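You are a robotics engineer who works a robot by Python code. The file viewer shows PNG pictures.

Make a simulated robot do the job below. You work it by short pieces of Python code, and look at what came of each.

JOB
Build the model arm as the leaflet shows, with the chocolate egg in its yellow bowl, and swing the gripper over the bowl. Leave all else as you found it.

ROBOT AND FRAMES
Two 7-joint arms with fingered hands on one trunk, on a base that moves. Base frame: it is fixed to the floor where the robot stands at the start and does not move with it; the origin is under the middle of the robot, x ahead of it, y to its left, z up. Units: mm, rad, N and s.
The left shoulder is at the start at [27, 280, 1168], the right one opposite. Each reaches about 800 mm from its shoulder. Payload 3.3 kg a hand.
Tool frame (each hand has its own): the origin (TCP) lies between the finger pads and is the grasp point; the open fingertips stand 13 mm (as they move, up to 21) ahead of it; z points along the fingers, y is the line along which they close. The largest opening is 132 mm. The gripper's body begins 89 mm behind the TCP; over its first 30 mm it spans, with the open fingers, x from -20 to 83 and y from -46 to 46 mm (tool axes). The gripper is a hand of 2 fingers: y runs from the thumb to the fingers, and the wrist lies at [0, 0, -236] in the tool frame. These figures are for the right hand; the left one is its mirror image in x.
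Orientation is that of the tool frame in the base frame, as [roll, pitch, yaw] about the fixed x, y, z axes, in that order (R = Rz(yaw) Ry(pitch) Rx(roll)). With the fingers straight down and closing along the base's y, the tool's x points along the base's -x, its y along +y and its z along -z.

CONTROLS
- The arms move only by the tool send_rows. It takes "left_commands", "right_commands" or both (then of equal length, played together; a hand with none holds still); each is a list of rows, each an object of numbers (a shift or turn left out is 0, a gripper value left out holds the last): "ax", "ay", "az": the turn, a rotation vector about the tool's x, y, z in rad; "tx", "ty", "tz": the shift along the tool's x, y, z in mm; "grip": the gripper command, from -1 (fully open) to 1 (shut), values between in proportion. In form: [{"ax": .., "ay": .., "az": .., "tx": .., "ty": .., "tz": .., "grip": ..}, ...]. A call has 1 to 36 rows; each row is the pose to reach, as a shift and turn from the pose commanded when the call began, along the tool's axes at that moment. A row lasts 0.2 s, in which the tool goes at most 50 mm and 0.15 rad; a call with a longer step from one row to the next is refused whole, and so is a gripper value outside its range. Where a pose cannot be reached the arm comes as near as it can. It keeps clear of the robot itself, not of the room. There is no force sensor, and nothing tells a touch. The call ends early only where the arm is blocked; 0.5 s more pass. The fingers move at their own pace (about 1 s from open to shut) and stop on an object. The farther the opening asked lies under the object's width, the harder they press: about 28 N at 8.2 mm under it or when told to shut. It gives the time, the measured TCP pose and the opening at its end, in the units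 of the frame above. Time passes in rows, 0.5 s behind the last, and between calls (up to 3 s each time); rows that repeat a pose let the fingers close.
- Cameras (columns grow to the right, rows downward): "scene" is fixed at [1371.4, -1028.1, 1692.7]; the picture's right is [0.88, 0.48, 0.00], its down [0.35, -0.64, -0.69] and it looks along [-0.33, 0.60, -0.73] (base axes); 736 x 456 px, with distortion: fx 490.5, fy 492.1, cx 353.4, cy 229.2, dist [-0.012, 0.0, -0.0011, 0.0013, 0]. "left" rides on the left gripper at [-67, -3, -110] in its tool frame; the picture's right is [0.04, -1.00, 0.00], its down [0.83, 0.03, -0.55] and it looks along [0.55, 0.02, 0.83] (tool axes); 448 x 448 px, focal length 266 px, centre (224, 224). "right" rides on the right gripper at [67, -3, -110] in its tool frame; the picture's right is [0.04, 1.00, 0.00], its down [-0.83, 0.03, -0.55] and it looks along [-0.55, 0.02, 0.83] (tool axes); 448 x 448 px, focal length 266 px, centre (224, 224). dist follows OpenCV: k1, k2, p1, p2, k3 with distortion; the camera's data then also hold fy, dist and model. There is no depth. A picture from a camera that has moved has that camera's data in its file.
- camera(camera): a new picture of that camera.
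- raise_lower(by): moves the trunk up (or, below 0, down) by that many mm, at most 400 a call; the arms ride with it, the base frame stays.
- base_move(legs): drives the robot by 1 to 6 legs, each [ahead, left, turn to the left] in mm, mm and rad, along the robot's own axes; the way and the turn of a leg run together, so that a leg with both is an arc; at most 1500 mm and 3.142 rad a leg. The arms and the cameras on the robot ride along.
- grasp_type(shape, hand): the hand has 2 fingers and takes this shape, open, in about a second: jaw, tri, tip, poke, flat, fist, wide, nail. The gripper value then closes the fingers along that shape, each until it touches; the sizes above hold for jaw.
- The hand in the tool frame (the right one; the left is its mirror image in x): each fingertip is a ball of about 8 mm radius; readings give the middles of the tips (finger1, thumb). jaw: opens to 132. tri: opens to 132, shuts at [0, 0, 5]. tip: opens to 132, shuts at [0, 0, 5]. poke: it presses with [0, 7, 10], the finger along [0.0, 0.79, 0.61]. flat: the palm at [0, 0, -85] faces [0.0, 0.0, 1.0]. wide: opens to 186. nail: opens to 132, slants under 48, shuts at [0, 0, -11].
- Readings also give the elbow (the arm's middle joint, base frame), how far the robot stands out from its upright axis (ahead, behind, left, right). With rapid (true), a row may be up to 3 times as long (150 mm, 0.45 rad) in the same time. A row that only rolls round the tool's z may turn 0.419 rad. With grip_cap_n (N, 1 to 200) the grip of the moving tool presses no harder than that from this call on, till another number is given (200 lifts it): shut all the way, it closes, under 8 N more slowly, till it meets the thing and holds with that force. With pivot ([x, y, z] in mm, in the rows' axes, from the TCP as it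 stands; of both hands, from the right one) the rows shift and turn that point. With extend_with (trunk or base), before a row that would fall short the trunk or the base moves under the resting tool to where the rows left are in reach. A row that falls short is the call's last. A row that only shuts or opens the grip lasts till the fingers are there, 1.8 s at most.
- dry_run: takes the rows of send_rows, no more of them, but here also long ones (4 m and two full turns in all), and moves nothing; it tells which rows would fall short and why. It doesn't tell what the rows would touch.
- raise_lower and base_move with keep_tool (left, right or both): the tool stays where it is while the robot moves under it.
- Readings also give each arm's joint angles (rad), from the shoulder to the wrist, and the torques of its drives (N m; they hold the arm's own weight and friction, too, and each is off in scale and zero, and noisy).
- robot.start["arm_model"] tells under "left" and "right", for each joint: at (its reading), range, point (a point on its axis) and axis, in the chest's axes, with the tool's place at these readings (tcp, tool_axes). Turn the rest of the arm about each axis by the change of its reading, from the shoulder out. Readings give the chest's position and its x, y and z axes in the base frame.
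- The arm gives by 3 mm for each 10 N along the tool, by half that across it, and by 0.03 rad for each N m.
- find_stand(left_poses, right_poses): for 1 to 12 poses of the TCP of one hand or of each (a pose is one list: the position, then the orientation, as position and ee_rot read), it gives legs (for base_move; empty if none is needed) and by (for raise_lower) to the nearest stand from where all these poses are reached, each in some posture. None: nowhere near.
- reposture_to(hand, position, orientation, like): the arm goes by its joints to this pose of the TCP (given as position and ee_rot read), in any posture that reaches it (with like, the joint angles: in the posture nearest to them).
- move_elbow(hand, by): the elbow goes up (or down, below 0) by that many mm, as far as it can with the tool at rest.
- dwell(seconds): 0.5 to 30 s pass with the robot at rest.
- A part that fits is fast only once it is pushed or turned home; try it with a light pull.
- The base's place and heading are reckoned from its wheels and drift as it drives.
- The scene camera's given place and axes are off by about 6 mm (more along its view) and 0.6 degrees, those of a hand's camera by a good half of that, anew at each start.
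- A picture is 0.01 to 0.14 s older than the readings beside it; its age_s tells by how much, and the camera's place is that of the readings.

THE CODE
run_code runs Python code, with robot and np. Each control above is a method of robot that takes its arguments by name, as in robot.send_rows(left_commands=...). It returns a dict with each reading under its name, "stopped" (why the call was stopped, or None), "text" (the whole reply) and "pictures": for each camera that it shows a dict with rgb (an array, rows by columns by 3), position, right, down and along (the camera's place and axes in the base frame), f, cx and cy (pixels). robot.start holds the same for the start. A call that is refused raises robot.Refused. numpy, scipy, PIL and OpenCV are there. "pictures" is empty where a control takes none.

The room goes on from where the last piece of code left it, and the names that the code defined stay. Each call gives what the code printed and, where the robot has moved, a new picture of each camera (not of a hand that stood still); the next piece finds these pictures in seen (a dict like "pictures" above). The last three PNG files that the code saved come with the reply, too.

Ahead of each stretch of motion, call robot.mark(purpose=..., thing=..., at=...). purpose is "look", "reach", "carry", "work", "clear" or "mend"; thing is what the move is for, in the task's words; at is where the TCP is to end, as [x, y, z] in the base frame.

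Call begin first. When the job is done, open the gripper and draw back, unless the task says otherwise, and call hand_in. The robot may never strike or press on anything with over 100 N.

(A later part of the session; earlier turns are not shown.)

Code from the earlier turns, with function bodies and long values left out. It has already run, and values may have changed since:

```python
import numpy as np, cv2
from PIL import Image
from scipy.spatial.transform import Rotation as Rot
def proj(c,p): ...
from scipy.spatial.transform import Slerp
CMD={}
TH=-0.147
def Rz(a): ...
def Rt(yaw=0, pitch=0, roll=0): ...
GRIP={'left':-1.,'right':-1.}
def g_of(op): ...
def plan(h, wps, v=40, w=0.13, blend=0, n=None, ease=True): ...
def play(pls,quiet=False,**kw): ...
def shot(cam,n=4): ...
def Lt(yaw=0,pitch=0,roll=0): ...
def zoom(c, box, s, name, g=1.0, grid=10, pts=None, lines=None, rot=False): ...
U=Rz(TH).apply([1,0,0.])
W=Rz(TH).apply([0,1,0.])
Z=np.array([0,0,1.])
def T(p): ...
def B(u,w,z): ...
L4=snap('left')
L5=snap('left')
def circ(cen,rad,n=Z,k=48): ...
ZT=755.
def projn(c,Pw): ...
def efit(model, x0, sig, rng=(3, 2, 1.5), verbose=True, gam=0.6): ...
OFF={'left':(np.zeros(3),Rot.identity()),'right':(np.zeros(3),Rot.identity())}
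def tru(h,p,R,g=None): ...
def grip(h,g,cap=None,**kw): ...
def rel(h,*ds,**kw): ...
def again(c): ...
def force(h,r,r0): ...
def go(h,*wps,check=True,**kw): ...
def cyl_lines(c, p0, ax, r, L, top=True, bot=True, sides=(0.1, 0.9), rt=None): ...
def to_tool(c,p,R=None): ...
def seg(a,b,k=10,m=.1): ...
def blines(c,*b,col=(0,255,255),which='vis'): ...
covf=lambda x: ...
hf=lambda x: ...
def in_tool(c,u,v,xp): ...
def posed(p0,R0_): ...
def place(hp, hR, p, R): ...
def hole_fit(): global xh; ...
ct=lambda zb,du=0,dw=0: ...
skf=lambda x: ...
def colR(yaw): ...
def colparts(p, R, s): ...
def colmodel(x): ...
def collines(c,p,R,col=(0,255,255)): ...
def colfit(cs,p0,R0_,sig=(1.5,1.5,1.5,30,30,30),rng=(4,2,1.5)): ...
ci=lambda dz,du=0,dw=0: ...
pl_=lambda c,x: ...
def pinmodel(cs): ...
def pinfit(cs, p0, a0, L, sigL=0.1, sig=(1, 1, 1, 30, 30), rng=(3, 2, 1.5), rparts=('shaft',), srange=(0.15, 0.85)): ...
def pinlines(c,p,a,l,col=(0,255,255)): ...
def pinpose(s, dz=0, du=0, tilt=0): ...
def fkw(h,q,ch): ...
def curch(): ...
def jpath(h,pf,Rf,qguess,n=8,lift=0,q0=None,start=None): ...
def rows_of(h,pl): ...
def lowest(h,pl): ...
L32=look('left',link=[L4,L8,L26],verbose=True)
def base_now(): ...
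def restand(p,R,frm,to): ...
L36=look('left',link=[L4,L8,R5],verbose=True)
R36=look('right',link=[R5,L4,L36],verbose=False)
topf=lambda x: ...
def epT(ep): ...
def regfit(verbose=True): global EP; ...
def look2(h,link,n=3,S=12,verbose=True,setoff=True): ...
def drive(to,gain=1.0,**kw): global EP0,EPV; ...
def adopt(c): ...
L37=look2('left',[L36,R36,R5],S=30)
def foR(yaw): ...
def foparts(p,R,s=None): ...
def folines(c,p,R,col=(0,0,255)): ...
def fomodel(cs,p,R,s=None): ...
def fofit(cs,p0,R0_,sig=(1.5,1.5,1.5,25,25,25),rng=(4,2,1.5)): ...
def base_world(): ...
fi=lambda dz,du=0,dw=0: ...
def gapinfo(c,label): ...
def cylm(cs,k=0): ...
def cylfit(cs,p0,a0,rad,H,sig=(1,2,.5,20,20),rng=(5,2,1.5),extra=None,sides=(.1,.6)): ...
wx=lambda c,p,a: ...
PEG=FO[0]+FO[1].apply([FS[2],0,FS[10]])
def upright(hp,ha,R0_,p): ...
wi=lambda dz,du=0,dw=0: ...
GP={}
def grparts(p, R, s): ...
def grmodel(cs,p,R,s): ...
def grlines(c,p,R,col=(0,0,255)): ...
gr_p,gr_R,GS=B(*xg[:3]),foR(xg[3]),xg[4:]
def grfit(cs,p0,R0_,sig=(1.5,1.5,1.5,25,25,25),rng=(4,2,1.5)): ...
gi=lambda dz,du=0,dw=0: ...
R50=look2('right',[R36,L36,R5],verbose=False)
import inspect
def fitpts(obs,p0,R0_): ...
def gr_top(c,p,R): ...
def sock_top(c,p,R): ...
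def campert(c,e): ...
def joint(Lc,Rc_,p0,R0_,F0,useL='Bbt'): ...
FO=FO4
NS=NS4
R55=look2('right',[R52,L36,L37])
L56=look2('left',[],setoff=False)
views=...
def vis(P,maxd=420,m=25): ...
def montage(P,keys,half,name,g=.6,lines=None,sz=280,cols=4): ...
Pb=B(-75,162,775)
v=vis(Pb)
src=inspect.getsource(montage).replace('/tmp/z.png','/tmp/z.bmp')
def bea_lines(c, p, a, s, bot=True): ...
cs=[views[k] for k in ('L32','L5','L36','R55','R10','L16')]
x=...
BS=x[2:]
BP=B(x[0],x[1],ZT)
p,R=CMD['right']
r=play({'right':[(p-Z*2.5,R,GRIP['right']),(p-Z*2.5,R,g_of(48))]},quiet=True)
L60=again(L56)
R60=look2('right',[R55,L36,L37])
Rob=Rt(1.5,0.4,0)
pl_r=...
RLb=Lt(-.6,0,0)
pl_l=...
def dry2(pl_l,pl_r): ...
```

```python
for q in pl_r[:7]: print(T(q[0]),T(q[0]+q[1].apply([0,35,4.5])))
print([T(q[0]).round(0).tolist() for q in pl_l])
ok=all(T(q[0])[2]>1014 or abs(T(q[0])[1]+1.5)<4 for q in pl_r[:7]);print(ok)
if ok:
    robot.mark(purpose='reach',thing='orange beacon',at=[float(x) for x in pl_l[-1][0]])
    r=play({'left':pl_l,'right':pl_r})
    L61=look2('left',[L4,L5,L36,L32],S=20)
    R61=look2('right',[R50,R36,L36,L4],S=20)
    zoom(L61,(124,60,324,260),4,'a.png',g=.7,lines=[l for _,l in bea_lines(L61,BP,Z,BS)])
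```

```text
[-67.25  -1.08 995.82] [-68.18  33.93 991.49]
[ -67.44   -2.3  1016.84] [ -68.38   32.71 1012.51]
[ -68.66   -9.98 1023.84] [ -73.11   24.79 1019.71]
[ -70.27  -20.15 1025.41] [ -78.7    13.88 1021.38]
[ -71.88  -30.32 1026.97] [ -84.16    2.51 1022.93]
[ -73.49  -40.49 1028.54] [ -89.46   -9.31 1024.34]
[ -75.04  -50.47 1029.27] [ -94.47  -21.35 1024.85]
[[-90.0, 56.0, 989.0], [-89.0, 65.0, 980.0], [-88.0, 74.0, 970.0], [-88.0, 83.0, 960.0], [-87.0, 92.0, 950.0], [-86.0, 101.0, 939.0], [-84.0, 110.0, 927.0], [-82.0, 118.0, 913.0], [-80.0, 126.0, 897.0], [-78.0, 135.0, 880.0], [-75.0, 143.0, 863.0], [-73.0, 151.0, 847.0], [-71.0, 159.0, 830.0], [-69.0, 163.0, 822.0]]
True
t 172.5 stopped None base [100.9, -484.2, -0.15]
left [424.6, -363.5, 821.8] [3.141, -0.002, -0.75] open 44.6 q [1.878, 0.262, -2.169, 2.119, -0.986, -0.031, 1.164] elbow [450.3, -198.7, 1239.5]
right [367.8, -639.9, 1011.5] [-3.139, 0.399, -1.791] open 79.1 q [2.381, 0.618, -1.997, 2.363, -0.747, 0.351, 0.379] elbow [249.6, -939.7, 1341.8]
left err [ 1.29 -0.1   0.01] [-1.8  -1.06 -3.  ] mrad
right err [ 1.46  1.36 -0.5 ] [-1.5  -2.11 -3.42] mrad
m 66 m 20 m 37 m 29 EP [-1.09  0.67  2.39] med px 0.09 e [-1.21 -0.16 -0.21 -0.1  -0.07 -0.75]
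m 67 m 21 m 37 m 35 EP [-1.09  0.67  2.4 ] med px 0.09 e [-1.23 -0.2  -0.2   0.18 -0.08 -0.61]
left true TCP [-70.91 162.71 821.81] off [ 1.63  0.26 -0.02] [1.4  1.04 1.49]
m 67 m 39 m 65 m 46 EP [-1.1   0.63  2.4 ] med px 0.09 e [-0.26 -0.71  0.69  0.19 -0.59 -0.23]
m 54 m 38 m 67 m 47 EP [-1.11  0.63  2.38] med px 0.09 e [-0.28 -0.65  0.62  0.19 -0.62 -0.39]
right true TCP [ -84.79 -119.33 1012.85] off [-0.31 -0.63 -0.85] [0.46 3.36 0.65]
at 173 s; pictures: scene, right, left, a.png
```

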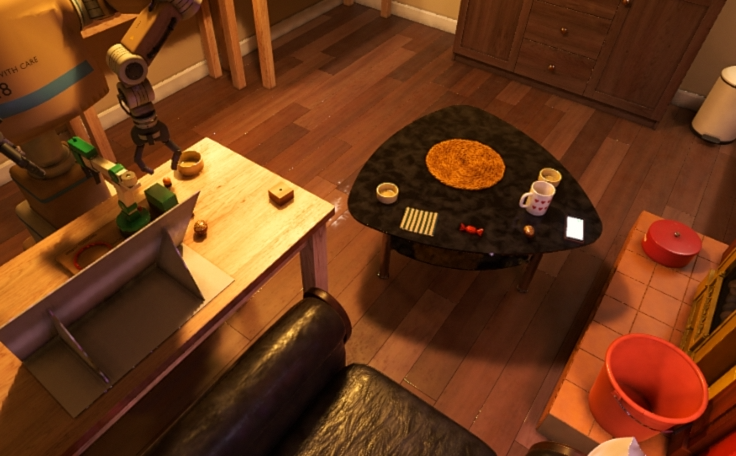

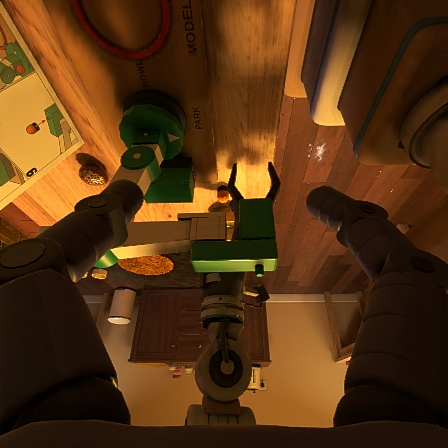

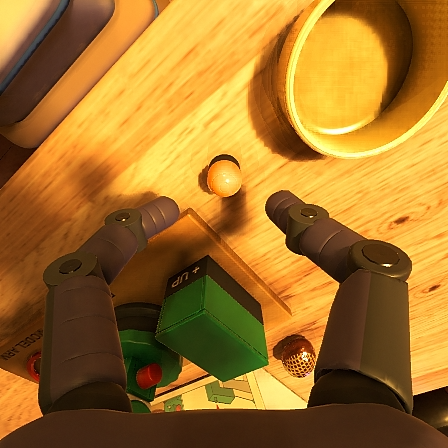

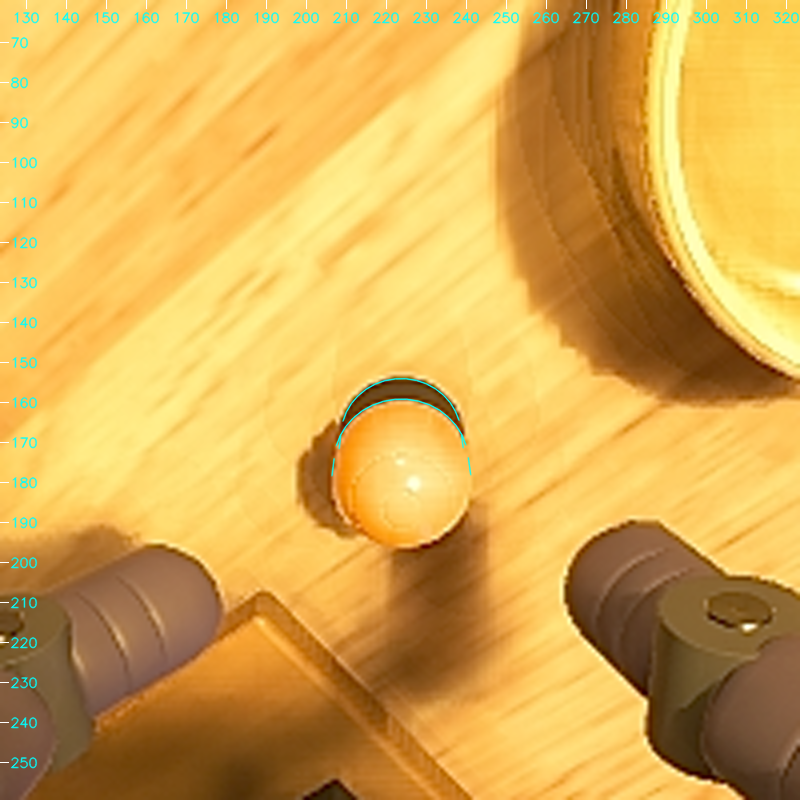

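```python
wp=tru('left',BP+Z*19,RLb,g_of(40))
robot.mark(purpose='reach',thing='orange beacon',at=[float(x) for x in wp[0]])
r=go('left',wp,v=16)
L62=look2('left',[L61,L4,L5],setoff=True)
print([T(L62['P']+L62['R'].apply(t)) for t in L62['tips']], L62['R'].inv().apply(BP-L62['P']))
d=L62['R'].inv().apply(BP-L62['P'])
if abs(d[0])<1.6 and abs(d[1])<2.5:
    r=grip('left',1,18)
    L63=look2('left',[L62,L61])
    zoom(L63,(154,130,294,270),6,'a.png',g=.7,lines=[l for _,l in bea_lines(L63,BP,Z,BS)])
```

```text
t 173.7 stopped None base [100.9, -484.2, -0.15]
left [425.4, -364.7, 778.3] [3.141, -0.001, -0.75] open 39.1 q [1.754, 0.239, -2.22, 2.019, -0.951, -0.119, 1.091] elbow [459.3, -205.1, 1205.8]
left err [ 0.46 -1.55 -0.47] [-2.51 -1.37 -4.49] mrad
m 43 m 32 m 11 EP [-1.08  0.69  2.3 ] med px 0.09 e [ 0.47  1.07  0.35 -0.01  0.86 -0.96]
left true TCP [-68.4  163.36 777.84] off [0.67 0.24 0.94] [1.68 1.29 3.28]
[array([-84.42, 140.03, 771.64]), array([-51.54, 187.2 , 773.23])] [-0.69  0.66 18.04]
t 175.0 stopped None base [100.9, -484.2, -0.15]
left [425.4, -364.7, 778.6] [3.141, -0.002, -0.75] open 18.0 q [1.754, 0.241, -2.22, 2.021, -0.951, -0.12, 1.093] elbow [459.3, -205.1, 1205.8]
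left err [ 0.46 -1.55 -0.17] [-3.19 -2.1  -4.49] mrad
tips [[0.6, 16.0, 5.1], [-0.7, -16.3, 3.6]]
m 71 m 51 EP [-1.06  0.75  2.25] med px 0.09 e [ 0.49  0.96  0.33  0.05  0.68 -0.34]
left true TCP [-68.35 163.32 778.15] off [0.63 0.28 0.62] [2.31 2.24 2.46]
at 175 s; pictures: scene, left, a.png
```

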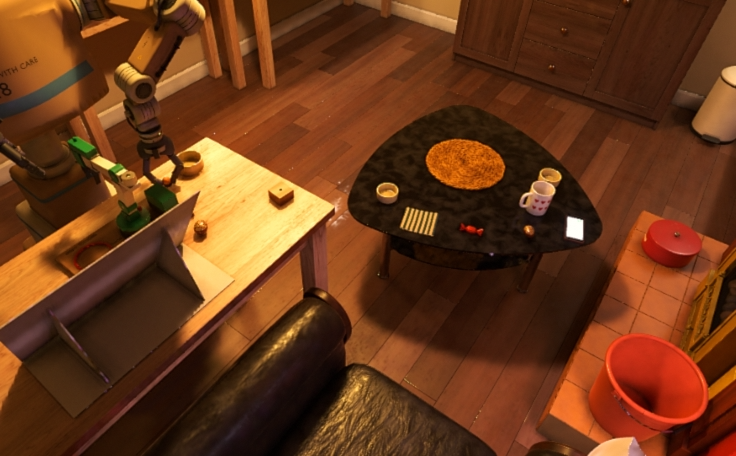

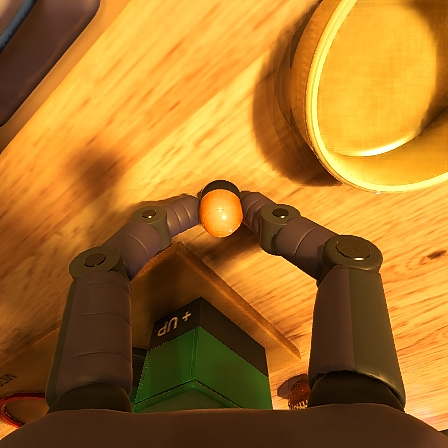

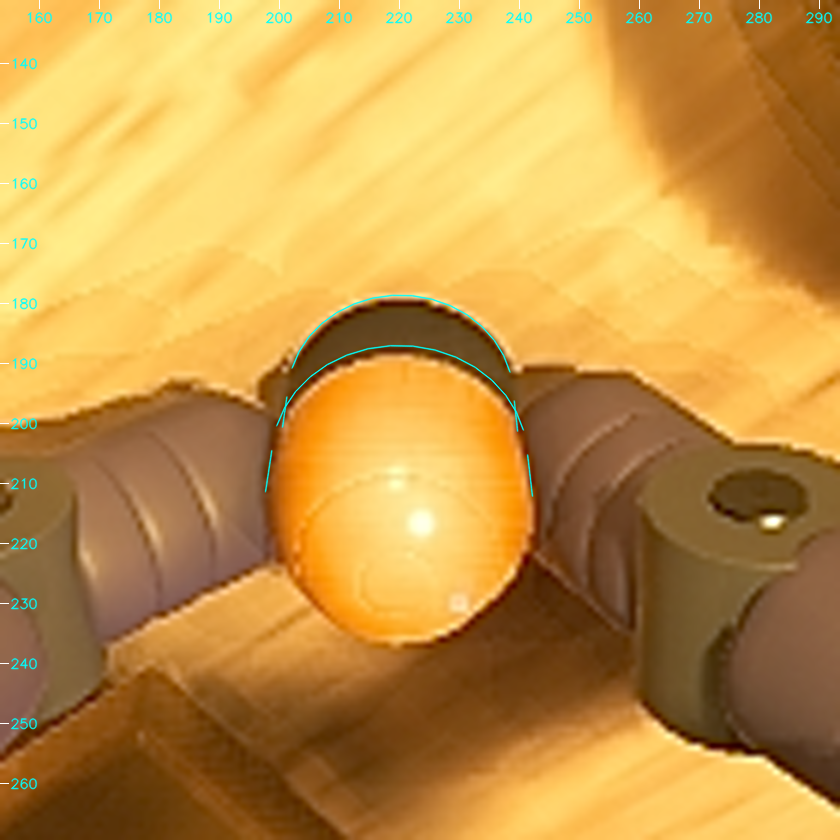

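```python
def gr_rb(c,p,R):
    # bar seen from above (camera over it)
    f=lambda v:p+R.apply(v);s=GS
    return [(c,seg(f([s[0],sg*s[3],s[2]-1]),f([s[1],sg*s[3],s[2]-1]),14,.12)) for sg in (-1,1)]+[(c,seg(f([s[0],-s[3],s[2]-1]),f([s[0],s[3],s[2]-1]),8,.2)),(c,seg(f([s[1],-s[3],s[2]-2]),f([s[1],s[3],s[2]-2]),8,.2))]
pf=posed(NS+Z*.4,FO[1])
def m(x):
    p,R=pf(x[:6]);L=campert(L60,x[6:12])
    return grmodel([(L,'Bb'),(R61,'Bb')],p,R,GS)+gr_rb(R60,p,R)
for c in (L60,R60,R61): c['fim']=cv2.GaussianBlur((c['rgb']/255.)**.5,(0,0),.5)
x=efit(m,np.zeros(12),[2,2,2,15,25,25,1,1,1,3,3,3]);GP=pf(x[:6]);L60c=campert(L60,x[6:12])
print(T(GP[0]),(GP[1]*Rz(TH).inv()).as_rotvec()@np.c_[U,W,Z]*1e3)
PEG=GP[0]+GP[1].apply([GS[7],0,GS[2]]);print('peg base',T(PEG))
def peglines(c,P,a=Z): return [circ(P,3.5,a),circ(P+a*7,3.5,a),circ(P+a*10,2,a)]
montage(PEG+Z*4,[R60,R61,L60c],16,'a.png',cols=3,sz=380,g=.5,lines=lambda c:peglines(c,PEG))
montage(PEG+Z*4,[R60,R61,L60c],16,'b.png',cols=3,sz=380,g=.5)
montage(GP[0]-U*25,[R60,R61,L60c],55,'c.png',cols=3,sz=380,g=.5,lines=lambda c:grlines(c,*GP,col=(255,255,0)))
```

```text
Traceback (most recent call last):
  File "code123", line 10, in <module>
    x=efit(m,np.zeros(12),[2,2,2,15,25,25,1,1,1,3,3,3]);GP=pf(x[:6]);L60c=campert(L60,x[6:12])
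  File "code23", line 10, in efit
    for c,L in model(x):
               ~~~~~^^^
  File "code123", line 7, in m
    p,R=pf(x[:6]);L=campert(L60,x[6:12])
                    ~~~~~~~^^^^^^^^^^^^^
  File "code109", line 13, in campert
    d=dict(c);Q=Rot.from_rotvec(e[3:]*1e-3);d['position']=c['P']+Q.apply(c['position']-c['P'])+e[:3]
                                                          ~^^^^^
KeyError: 'P'
at 175 s; pictures: none, as the robot has not moved
```

```python
L60['P'],L60['R']=L56['P'],L56['R']
x=efit(m,np.zeros(12),[2,2,2,15,25,25,1,1,1,3,3,3]);GP=pf(x[:6]);L60c=campert(L60,x[6:12])
print(T(GP[0]),(GP[1]*Rz(TH).inv()).as_rotvec()@np.c_[U,W,Z]*1e3)
PEG=GP[0]+GP[1].apply([GS[7],0,GS[2]]);print('peg base',T(PEG))
def peglines(c,P,a=Z): return [circ(P,3.5,a),circ(P+a*7,3.5,a),circ(P+a*10,2,a)]
montage(PEG+Z*4,[R60,R61,L60c],16,'a.png',cols=3,sz=380,g=.5,lines=lambda c:peglines(c,PEG))
montage(PEG+Z*4,[R60,R61,L60c],16,'b.png',cols=3,sz=380,g=.5)
montage(GP[0]-U*25,[R60,R61,L60c],55,'c.png',cols=3,sz=380,g=.5,lines=lambda c:grlines(c,*GP,col=(255,255,0)))
```

```text
fit [-0.53, 0.04, 1.77, 4.11, -6.05, 10.07, 0.18, 0.17, 0.43, -0.36, -0.32, 0.46] med res 0.24
[-65.68   0.26 972.71] [ 4.33 -1.1  34.66]
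peg base [-110.87   -1.39  990.2 ]
at 175 s; pictures: a.png, b.png, c.png
```

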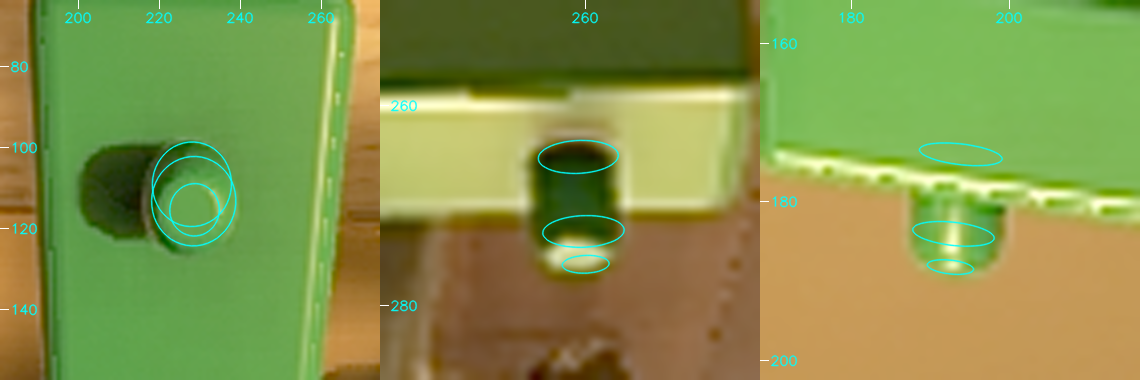

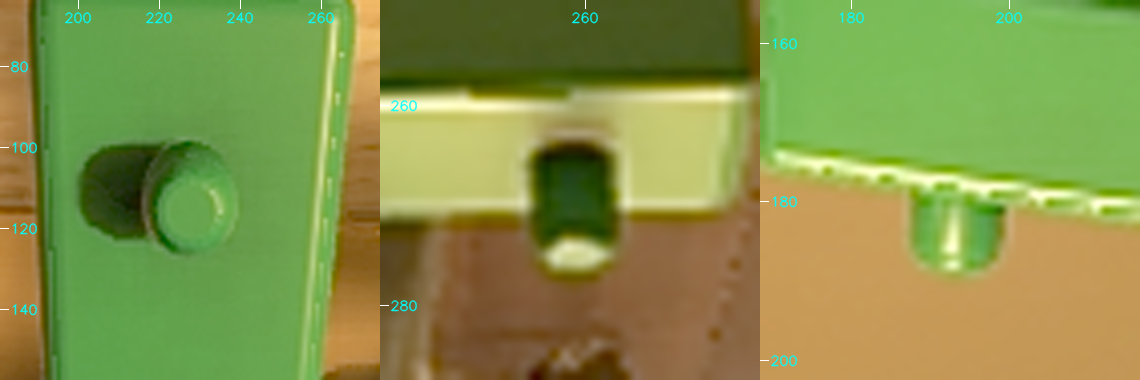

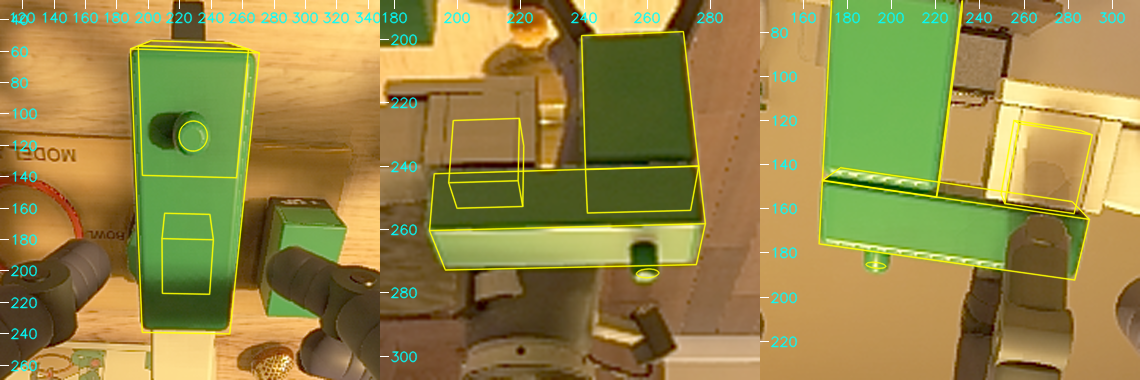

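```python
x=efit(lambda x:sum([bea_lines(c,BP+x[0]*U+x[1]*W,Z,np.r_[x[2:],22]) for c in (L62,L61,views['L36'],views['L32'],views['L5'])],[]),[0,0,*BS[:3]],[2,2,1,1,1],rng=(2,1.5))
BS=np.r_[x[2:],22]
x=efit(lambda x:bea_lines(L63,BP+x[0]*U+x[1]*W,Z,BS),[0,0],[2,2],rng=(2,1.5))
be_hp,_=to_tool(L63,BP+x[0]*U+x[1]*W);be_ha=L63['R'].inv().apply(Z);print(be_hp,be_ha)
PEGL=np.array([-44.7,-.3,GS[2]]);PEG=GP[0]+GP[1].apply(PEGL)
bi=lambda dz,du=0,dw=0:tru('left',*upright(be_hp,be_ha,RLb,PEG+Z*dz+U*du+W*dw))
p,R=CMD['left']
wps=[(p+Z*60,R),(B(-105,75,1000),R),(B(-110,28,1036),R),bi(22),bi(15)]
pl=plan('left',wps,v=32,blend=.8);print([T(q[0]).round(0).tolist() for q in pl])
robot.mark(purpose='carry',thing='orange beacon onto its peg',at=[float(x) for x in bi(0)[0]])
r=go('left',*wps,v=32,blend=.8);r0=r
L64=look2('left',[L61,L36,L4,L37],S=12)
R64=again(R61)
zoom(L64,(124,100,324,300),4,'a.png',g=.7,lines=grlines(L64,*GP,col=(255,255,0))+[l for _,l in bea_lines(L64,L64['P']+L64['R'].apply(be_hp),Z,BS)])
zoom(R64,(220,240,300,320),10,'b.png',g=.5,lines=[l for _,l in bea_lines(R64,L64['P']+L64['R'].apply(be_hp),Z,BS)]+peglines(R64,PEG))
```

```text
fit [0.16, 0.09, 10.75, 11.48, 10.95] med res 0.24
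fit [0.65, -0.42] med res 0.24
[-0.    0.64 18.36] [ 0. -0. -1.]
[[-68.0, 164.0, 794.0], [-68.0, 163.0, 825.0], [-72.0, 155.0, 854.0], [-78.0, 140.0, 881.0], [-84.0, 126.0, 908.0], [-90.0, 111.0, 934.0], [-96.0, 96.0, 961.0], [-102.0, 81.0, 988.0], [-106.0, 61.0, 1010.0], [-109.0, 36.0, 1027.0], [-109.0, 9.0, 1032.0], [-109.0, -0.0, 1025.0]]
t 177.9 stopped None base [100.9, -484.2, -0.15]
left [360.1, -519.4, 1024.3] [-3.136, 0.004, -0.742] open 18.3 q [2.354, -0.129, -1.693, 1.82, -1.134, 0.66, 1.457] elbow [363.8, -304.3, 1368.9]
left err [-0.16  0.04 -0.5 ] [ 3.13 -4.12  0.05] mrad
m 53 m 96 m 88 m 47 EP [-1.08  0.74  2.3 ] med px 0.09 e [-0.45 -0.13  0.25  0.43  0.52  0.96]
left true TCP [-110.43   -0.35 1024.55] off [ 1.56 -0.26  0.26] [-2.36  4.15 -3.25]
at 178 s; pictures: scene, left, a.png, b.png
```

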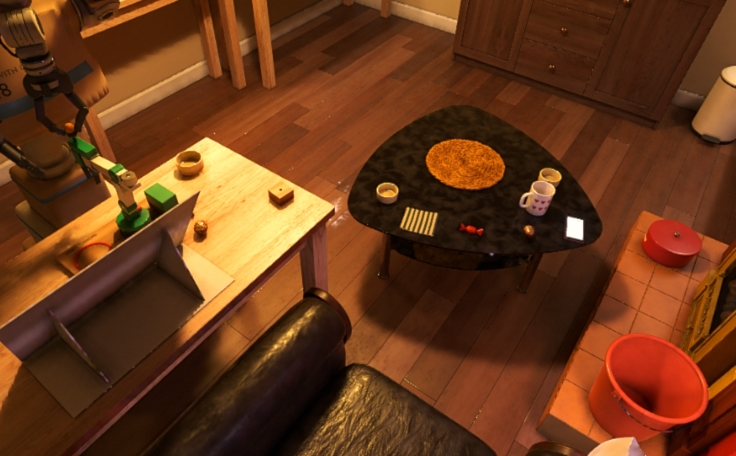

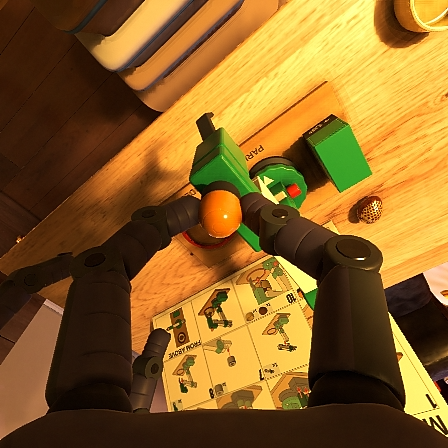

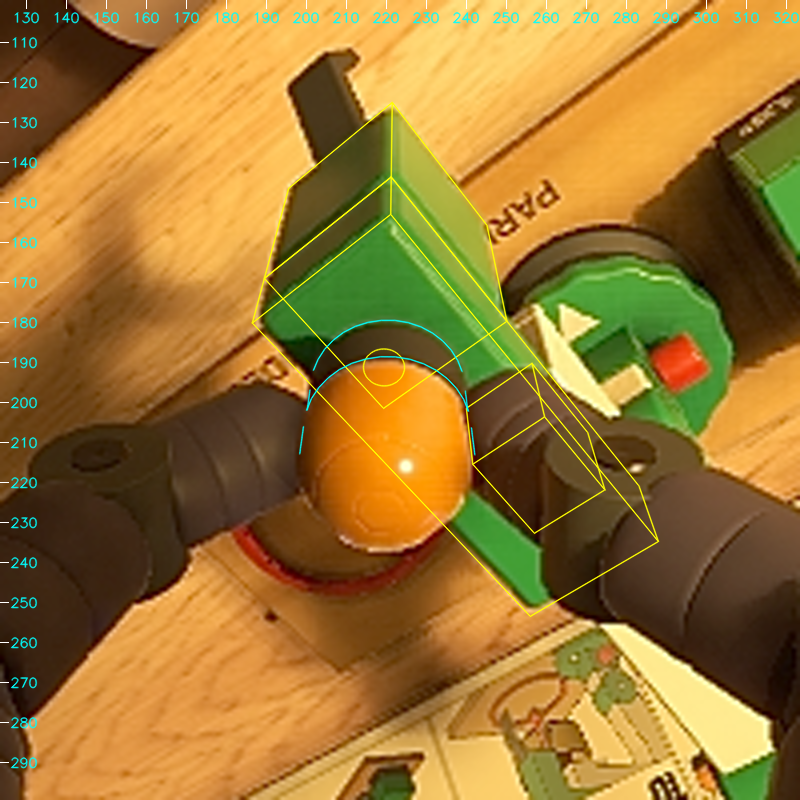

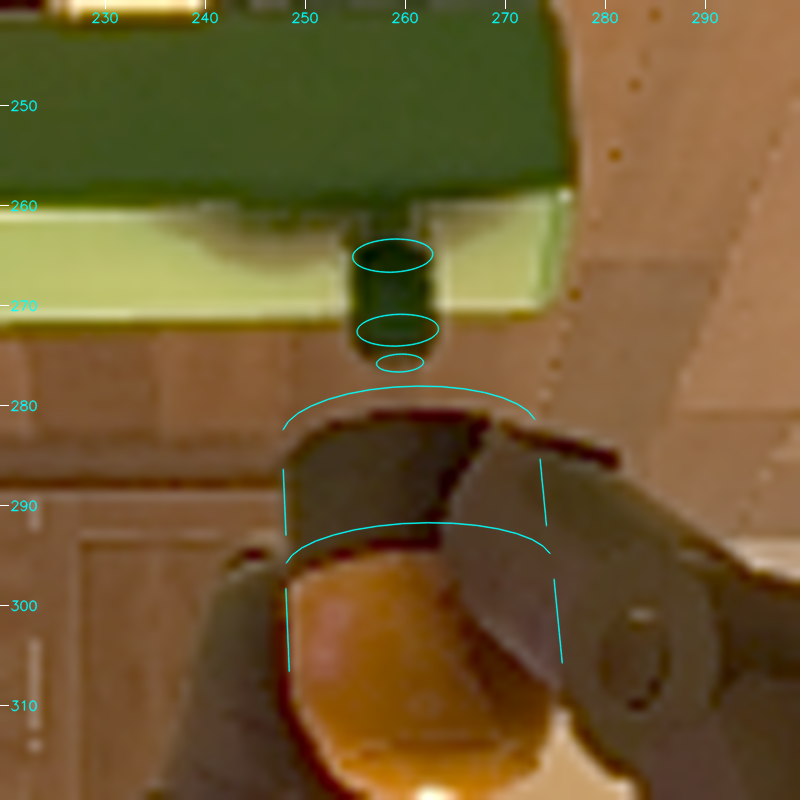

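```python
bi=lambda dz,du=0,dw=0:upright(be_hp,be_ha,RLb,PEG+Z*dz+U*du+W*dw)
R64['P'],R64['R']=R61['P'],R61['R'];R64['rgb']=shot('right',8)['rgb'];L64['rgb']=shot('left',8)['rgb']
for c in (L64,R64): c['fim']=cv2.GaussianBlur((c['rgb']/255.)**.5,(0,0),.5)
def gr_lt(c,p,R):
    f=lambda v:p+R.apply(v);s=GS
    return [(c,seg(f([s[1],-s[3],s[2]-1]),f([s[1],-s[3],s[5]]),12,.1)),(c,seg(f([s[1],-s[3],s[5]]),f([s[1],s[3],s[5]]),8,.2)),(c,seg(f([s[1],s[3],s[5]]),f([s[4],s[3],s[5]]),8,.2)),
       (c,seg(f([s[1],-s[3],s[2]-.7]),f([-45,-s[3],s[2]-.7]),6,.2)),(c,seg(f([-10,-s[3],s[2]-.7]),f([s[0],-s[3],s[2]-.7]),8,.2)),(c,seg(f([s[1],s[3]-.5,s[2]-.5]),f([-35,s[3]-.5,s[2]-.5]),8,.2)),(c,seg(f([s[1]+.5,-s[3],s[2]-.5]),f([s[1]+.5,s[3],s[2]-.5]),8,.2))]
def beaR(c,p,a):
    L=bea_lines(c,p,a,BS);out=[]
    for cc,l in L:
        q=projn(cc,l);k=q[:,0]<proj(cc,p)[0]+2
        if k.sum()>3: out.append((cc,l[k]))
    return out
def befit(Lc,Rc_,p0):
    pf=posed(*GP);k0=None
    masks=[projn(Rc_,l)[:,0]<proj(Rc_,p0)[0]+2 for _,l in bea_lines(Rc_,p0,Z,BS)]
    def m(x):
        L=campert(Lc,x[11:17]);p,R=pf(x[5:11]);b=p0+x[0]*U+x[1]*W+x[2]*Z;a=Z+(x[3]*U+x[4]*W)*1e-3
        return gr_lt(L,p,R)+grmodel([(Rc_,'Bb')],p,R,GS)+bea_lines(L,b,a,BS)+[(cc,l[k]) for (cc,l),k in zip(bea_lines(Rc_,b,a,BS),masks) if k.sum()>3]
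    x=efit(m,np.zeros(17),[2,2,2,40,40,1,1,1,5,5,10,1,1,1,2,2,2],rng=(3.5,2,1.5))
    return p0+x[0]*U+x[1]*W+x[2]*Z,Z+(x[3]*U+x[4]*W)*1e-3,pf(x[5:11]),campert(Lc,x[11:17])
bp,ba,GP2,L64c=befit(L64,R64,L64['P']+L64['R'].apply(be_hp)+Z*1)
PEG2=GP2[0]+GP2[1].apply(PEGL);print('beacon',T(bp),ba@np.c_[U,W,Z],'peg',T(PEG2),'in hand',to_tool(L64c,bp)[0])
zoom(L64c,(164,100,294,260),5.5,'a.png',g=.7,lines=[(l,(255,255,0)) for _,l in gr_lt(L64c,*GP2)]+[l for _,l in bea_lines(L64c,bp,ba,BS)])
zoom(R64,(220,240,300,330),10,'b.png',g=.5,lines=[l for _,l in bea_lines(R64,bp,ba,BS)]+peglines(R64,PEG2))
```

```text
fit [-0.2, -0.53, 1.52, 1.3, -13.2, 0.53, -0.35, 0.78, -0.73, 4.36, 0.78, -0.09, -0.31, 1.79, -0.56, 0.4, -0.31] med res 0.23
beacon [-110.99   -1.3  1008.71] [ 0.   -0.01  1.  ] peg [-109.75   -2.05  991.18] in hand [-0.02  0.89 17.62]
at 178 s; pictures: a.png, b.png
```

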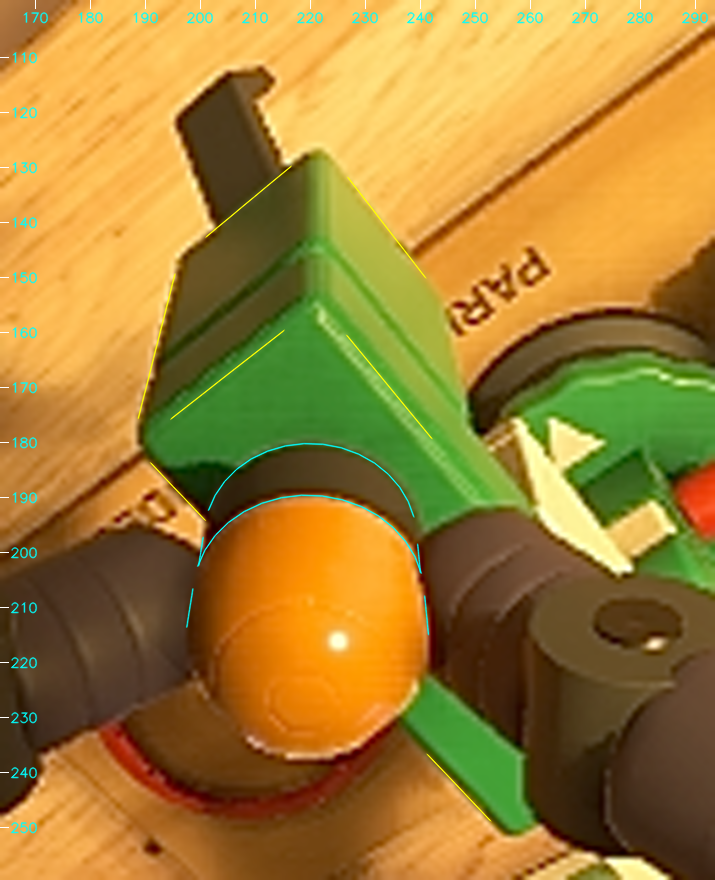

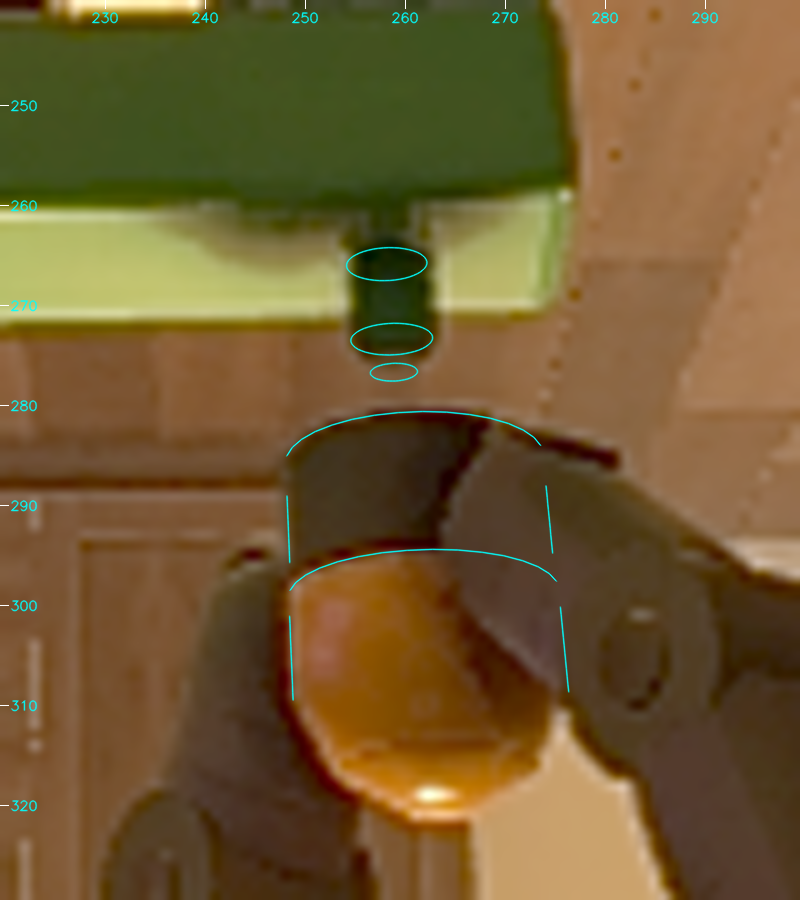

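```python
r=rel('left',(.85,-.7,-4),(.85,-.7,-7),v=4,ease=False)
force('left',r,r0)
L65=look2('left',[L64,L36,L4],S=8,setoff=False)
R65=dict(R64);R65['rgb']=shot('right',8)['rgb']
for c in (L65,R65): c['fim']=cv2.GaussianBlur((c['rgb']/255.)**.5,(0,0),.5)
_glt=gr_lt
gr_lt=lambda c,p,R:_glt(c,p,R)[:5]
bp,ba,GP3,L65c=befit(L65,R65,L65['P']+L65['R'].apply(be_hp)+Z*2)
PEG3=GP3[0]+GP3[1].apply(PEGL);print('beacon',T(bp),ba@np.c_[U,W,Z],'peg',T(PEG3),'in hand',to_tool(L65c,bp)[0])
zoom(L65c,(164,100,294,260),5.5,'a.png',g=.7,lines=[(l,(255,255,0)) for _,l in gr_lt(L65c,*GP3)]+[l for _,l in bea_lines(L65c,bp,ba,BS)])
zoom(R65,(220,240,300,330),10,'b.png',g=.5,lines=[l for _,l in bea_lines(R65,bp,ba,BS)]+peglines(R65,PEG3))
```

```text
t 178.5 stopped None base [100.9, -484.2, -0.15]
left [360.1, -521.4, 1016.8] [-3.138, 0.004, -0.742] open 18.3 q [2.337, -0.134, -1.703, 1.822, -1.129, 0.639, 1.461] elbow [369.4, -307.8, 1363.5]
left err [-0.9  -1.15 -1.  ] [ 1.65 -2.77  0.06] mrad
push force (u,w,z) [ 0.31 -0.02 -1.01]
m 143 m 96 m 82 EP [-1.07  0.73  2.27] med px 0.09 e [ 0.16 -0.22  0.33  0.9   0.73 -0.81]
left true TCP [-108.89   -1.49 1017.67] off [ 1.56 -0.26  0.26] [-2.36  4.15 -3.25]
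fit [-0.41, -0.36, 0.69, 5.75, -11.8, 0.6, -0.48, 0.89, -1.73, 5.02, -2.32, -0.19, -0.16, 1.78, -0.24, 0.22, -0.13] med res 0.23
beacon [-109.69   -2.28 1002.  ] [ 0.01 -0.01  1.  ] peg [-109.68   -2.02  991.32] in hand [-0.11  0.92 17.45]
at 179 s; pictures: scene, left, a.png, b.png
```

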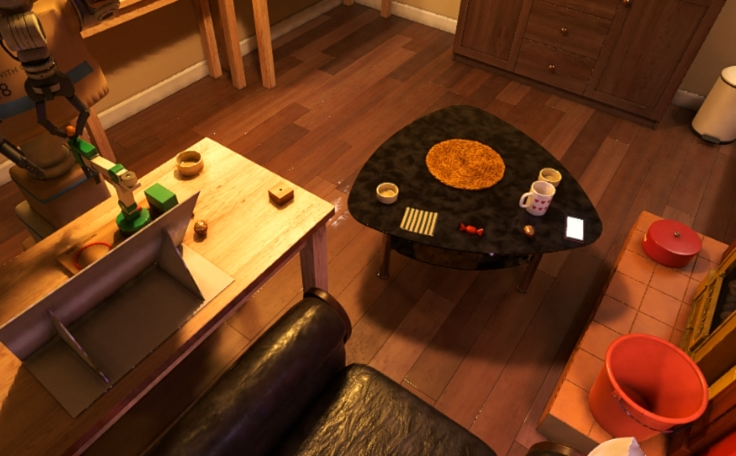

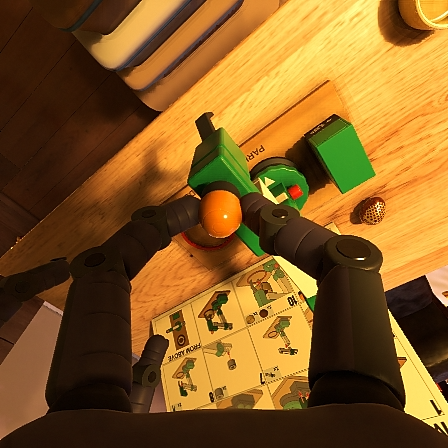

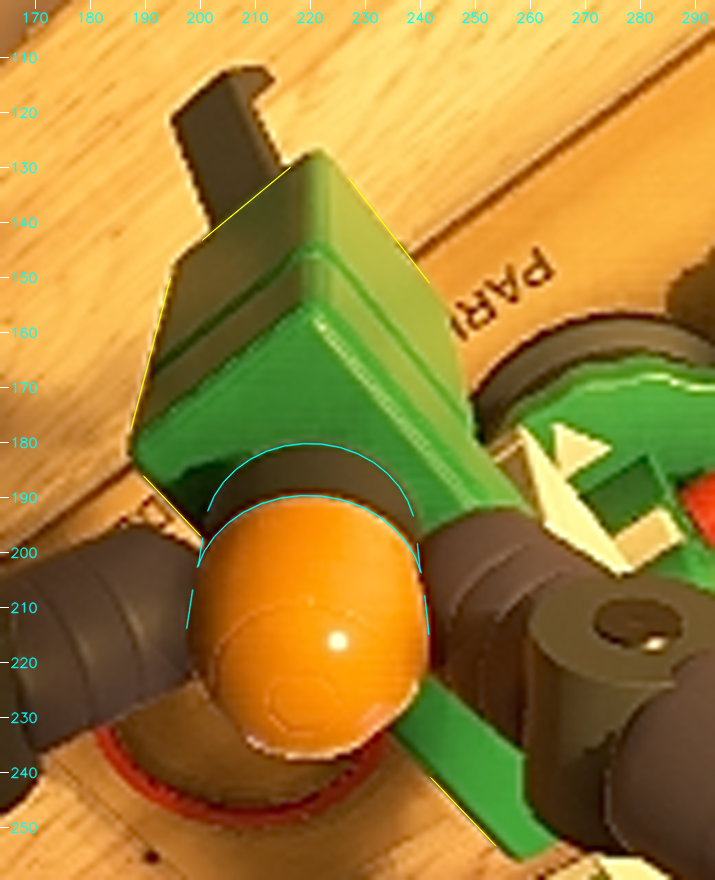

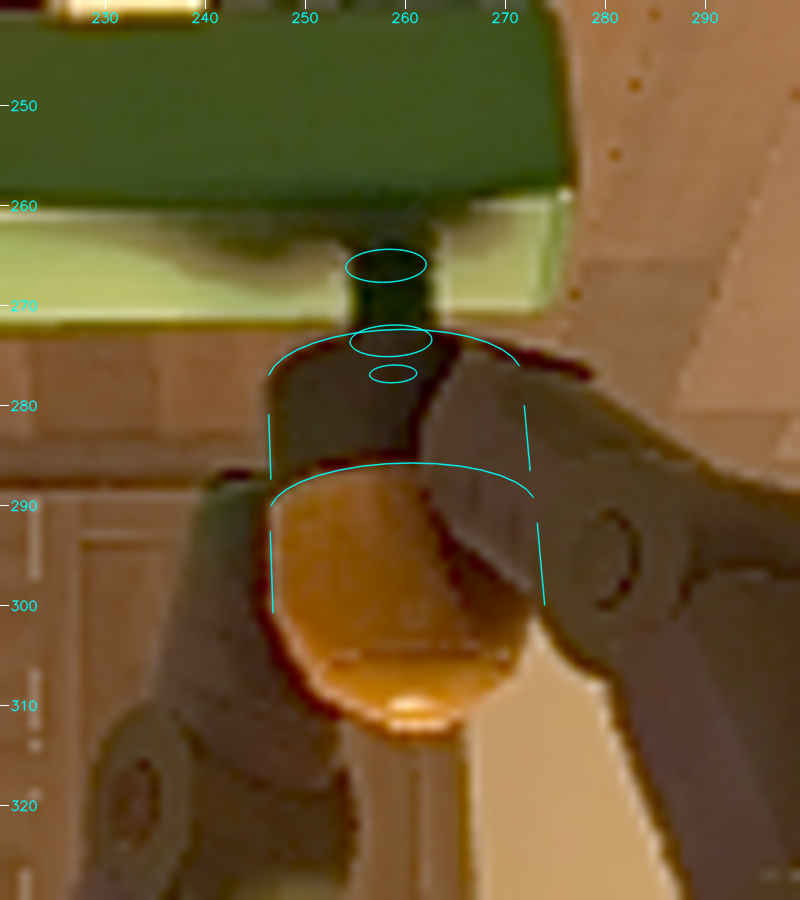

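```python
robot.mark(purpose='work',thing='press the beacon onto its peg',at=[float(x) for x in CMD['left'][0]-Z*13])
r=rel('left',(-.3,.2,-2),(-.3,.2,-13),v=3.3,ease=False)
force('left',r,r0);print(r['left_fingertips'])
R66=dict(R64);R66['rgb']=shot('right',8)['rgb']
zoom(R66,(220,240,300,320),10,'b.png',g=.5)
```

```text
t 179.6 stopped None base [100.9, -484.2, -0.15]
left [360.2, -522.2, 1005.8] [-3.138, 0.002, -0.742] open 18.6 q [2.309, -0.14, -1.712, 1.84, -1.121, 0.602, 1.475] elbow [371.1, -310.0, 1354.5]
left err [-0.53 -2.19  1.  ] [ 0.3  -4.24  0.06] mrad
push force (u,w,z) [ 0.53  0.52 -4.36]
[[0.6, 16.0, 5.1], [0.3, -14.5, 3.6]]
at 180 s; pictures: scene, left, b.png
```

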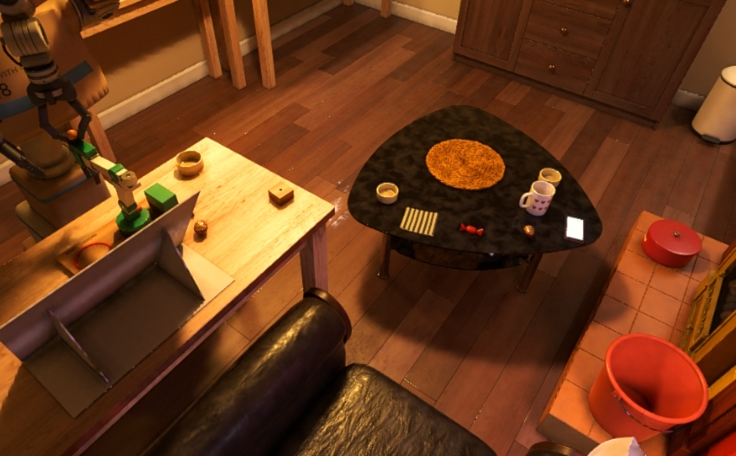

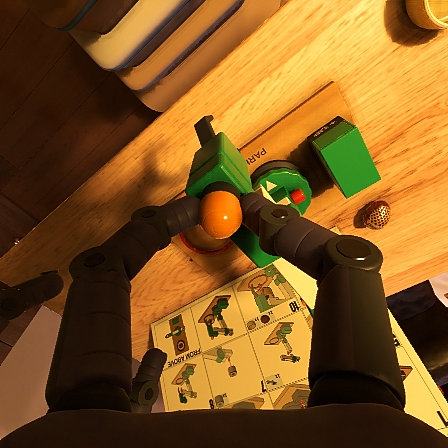

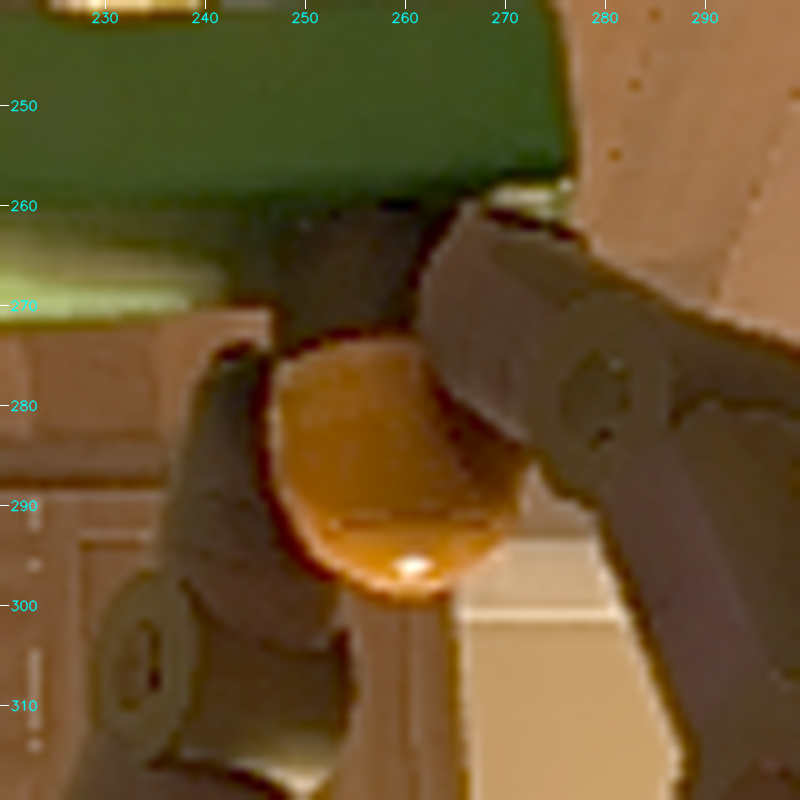

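```python
r=rel('left',(0,0,-1.7),v=2,ease=False)
force('left',r,r0)
R67=dict(R64);R67['rgb']=shot('right',8)['rgb']
zoom(R67,(220,240,300,320),10,'a.png',g=.5)
zoom(R67,(60,60,330,330),3,'b.png',g=.6)
```

```text
t 180.1 stopped None base [100.9, -484.2, -0.15]
left [360.2, -522.1, 1005.3] [-3.14, 0.0, -0.744] open 19.0 q [2.307, -0.14, -1.712, 1.841, -1.121, 0.599, 1.477] elbow [372.6, -310.1, 1357.6]
left err [-0.53 -2.09  2.2 ] [-2.53 -4.36 -1.93] mrad
push force (u,w,z) [ 0.68  0.11 -8.62]
at 180 s; pictures: scene, a.png, b.png
```

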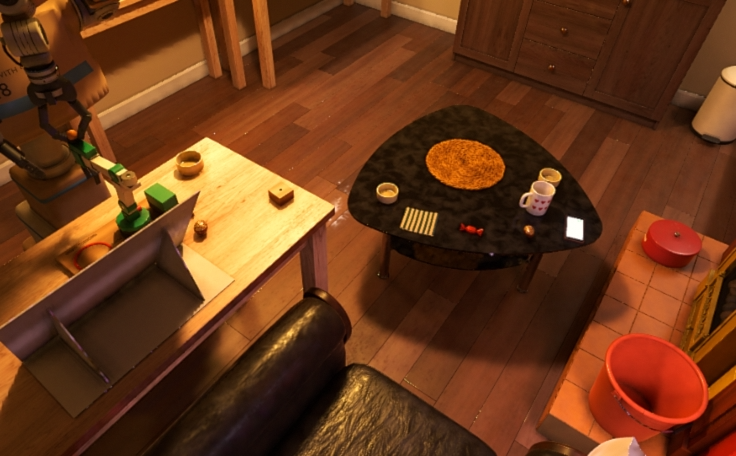

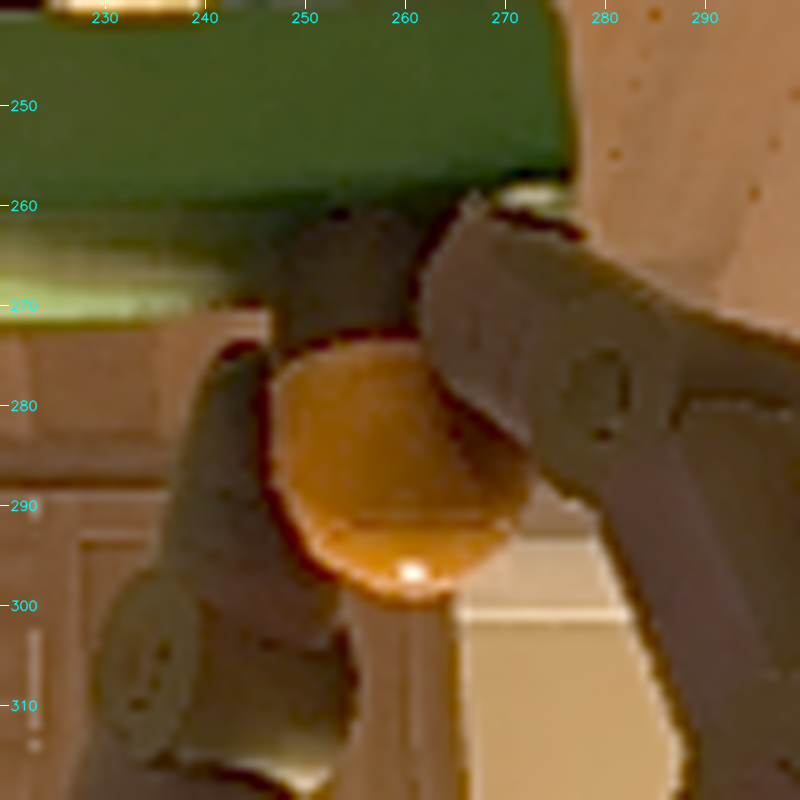

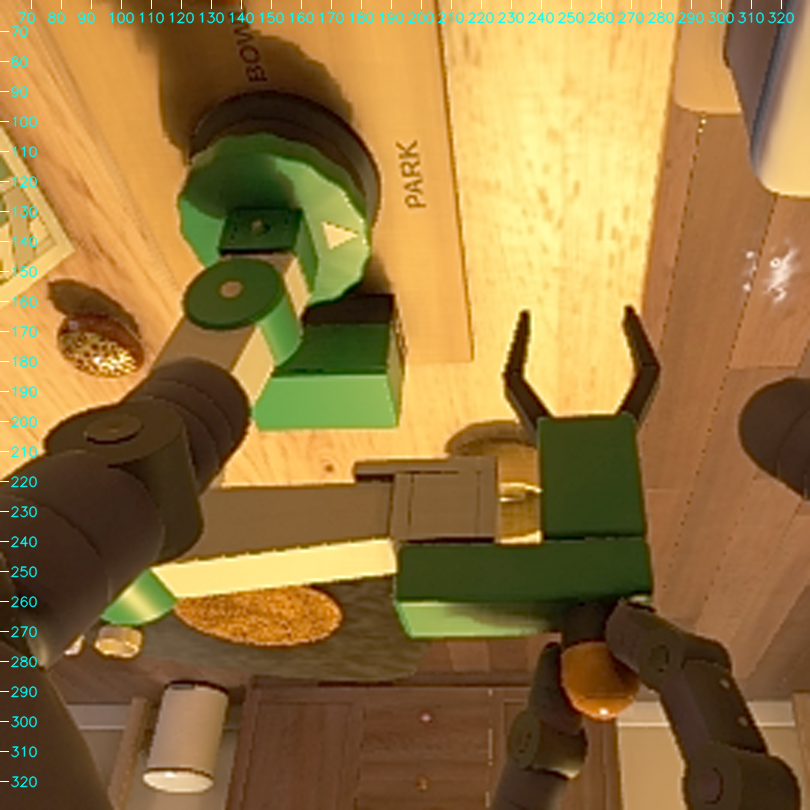

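```python
robot.mark(purpose='work',thing='light pull on the beacon',at=[float(x) for x in CMD['left'][0]+Z*5.5])
r=rel('left',(0,0,5.5),v=3,ease=False)
force('left',r,r0)
R68=dict(R64);R68['rgb']=shot('right',8)['rgb']
zoom(R68,(220,240,300,320),10,'a.png',g=.5)
```

```text
t 180.9 stopped None base [100.9, -484.2, -0.15]
left [360.7, -520.2, 1006.8] [-3.138, 0.002, -0.744] open 18.4 q [2.311, -0.138, -1.709, 1.84, -1.124, 0.606, 1.475] elbow [371.7, -309.9, 1355.3]
left err [-0.03 -0.19 -1.8 ] [ 0.3  -4.24 -1.94] mrad
push force (u,w,z) [-1.09  0.44  2.79]
at 181 s; pictures: scene, a.png
```

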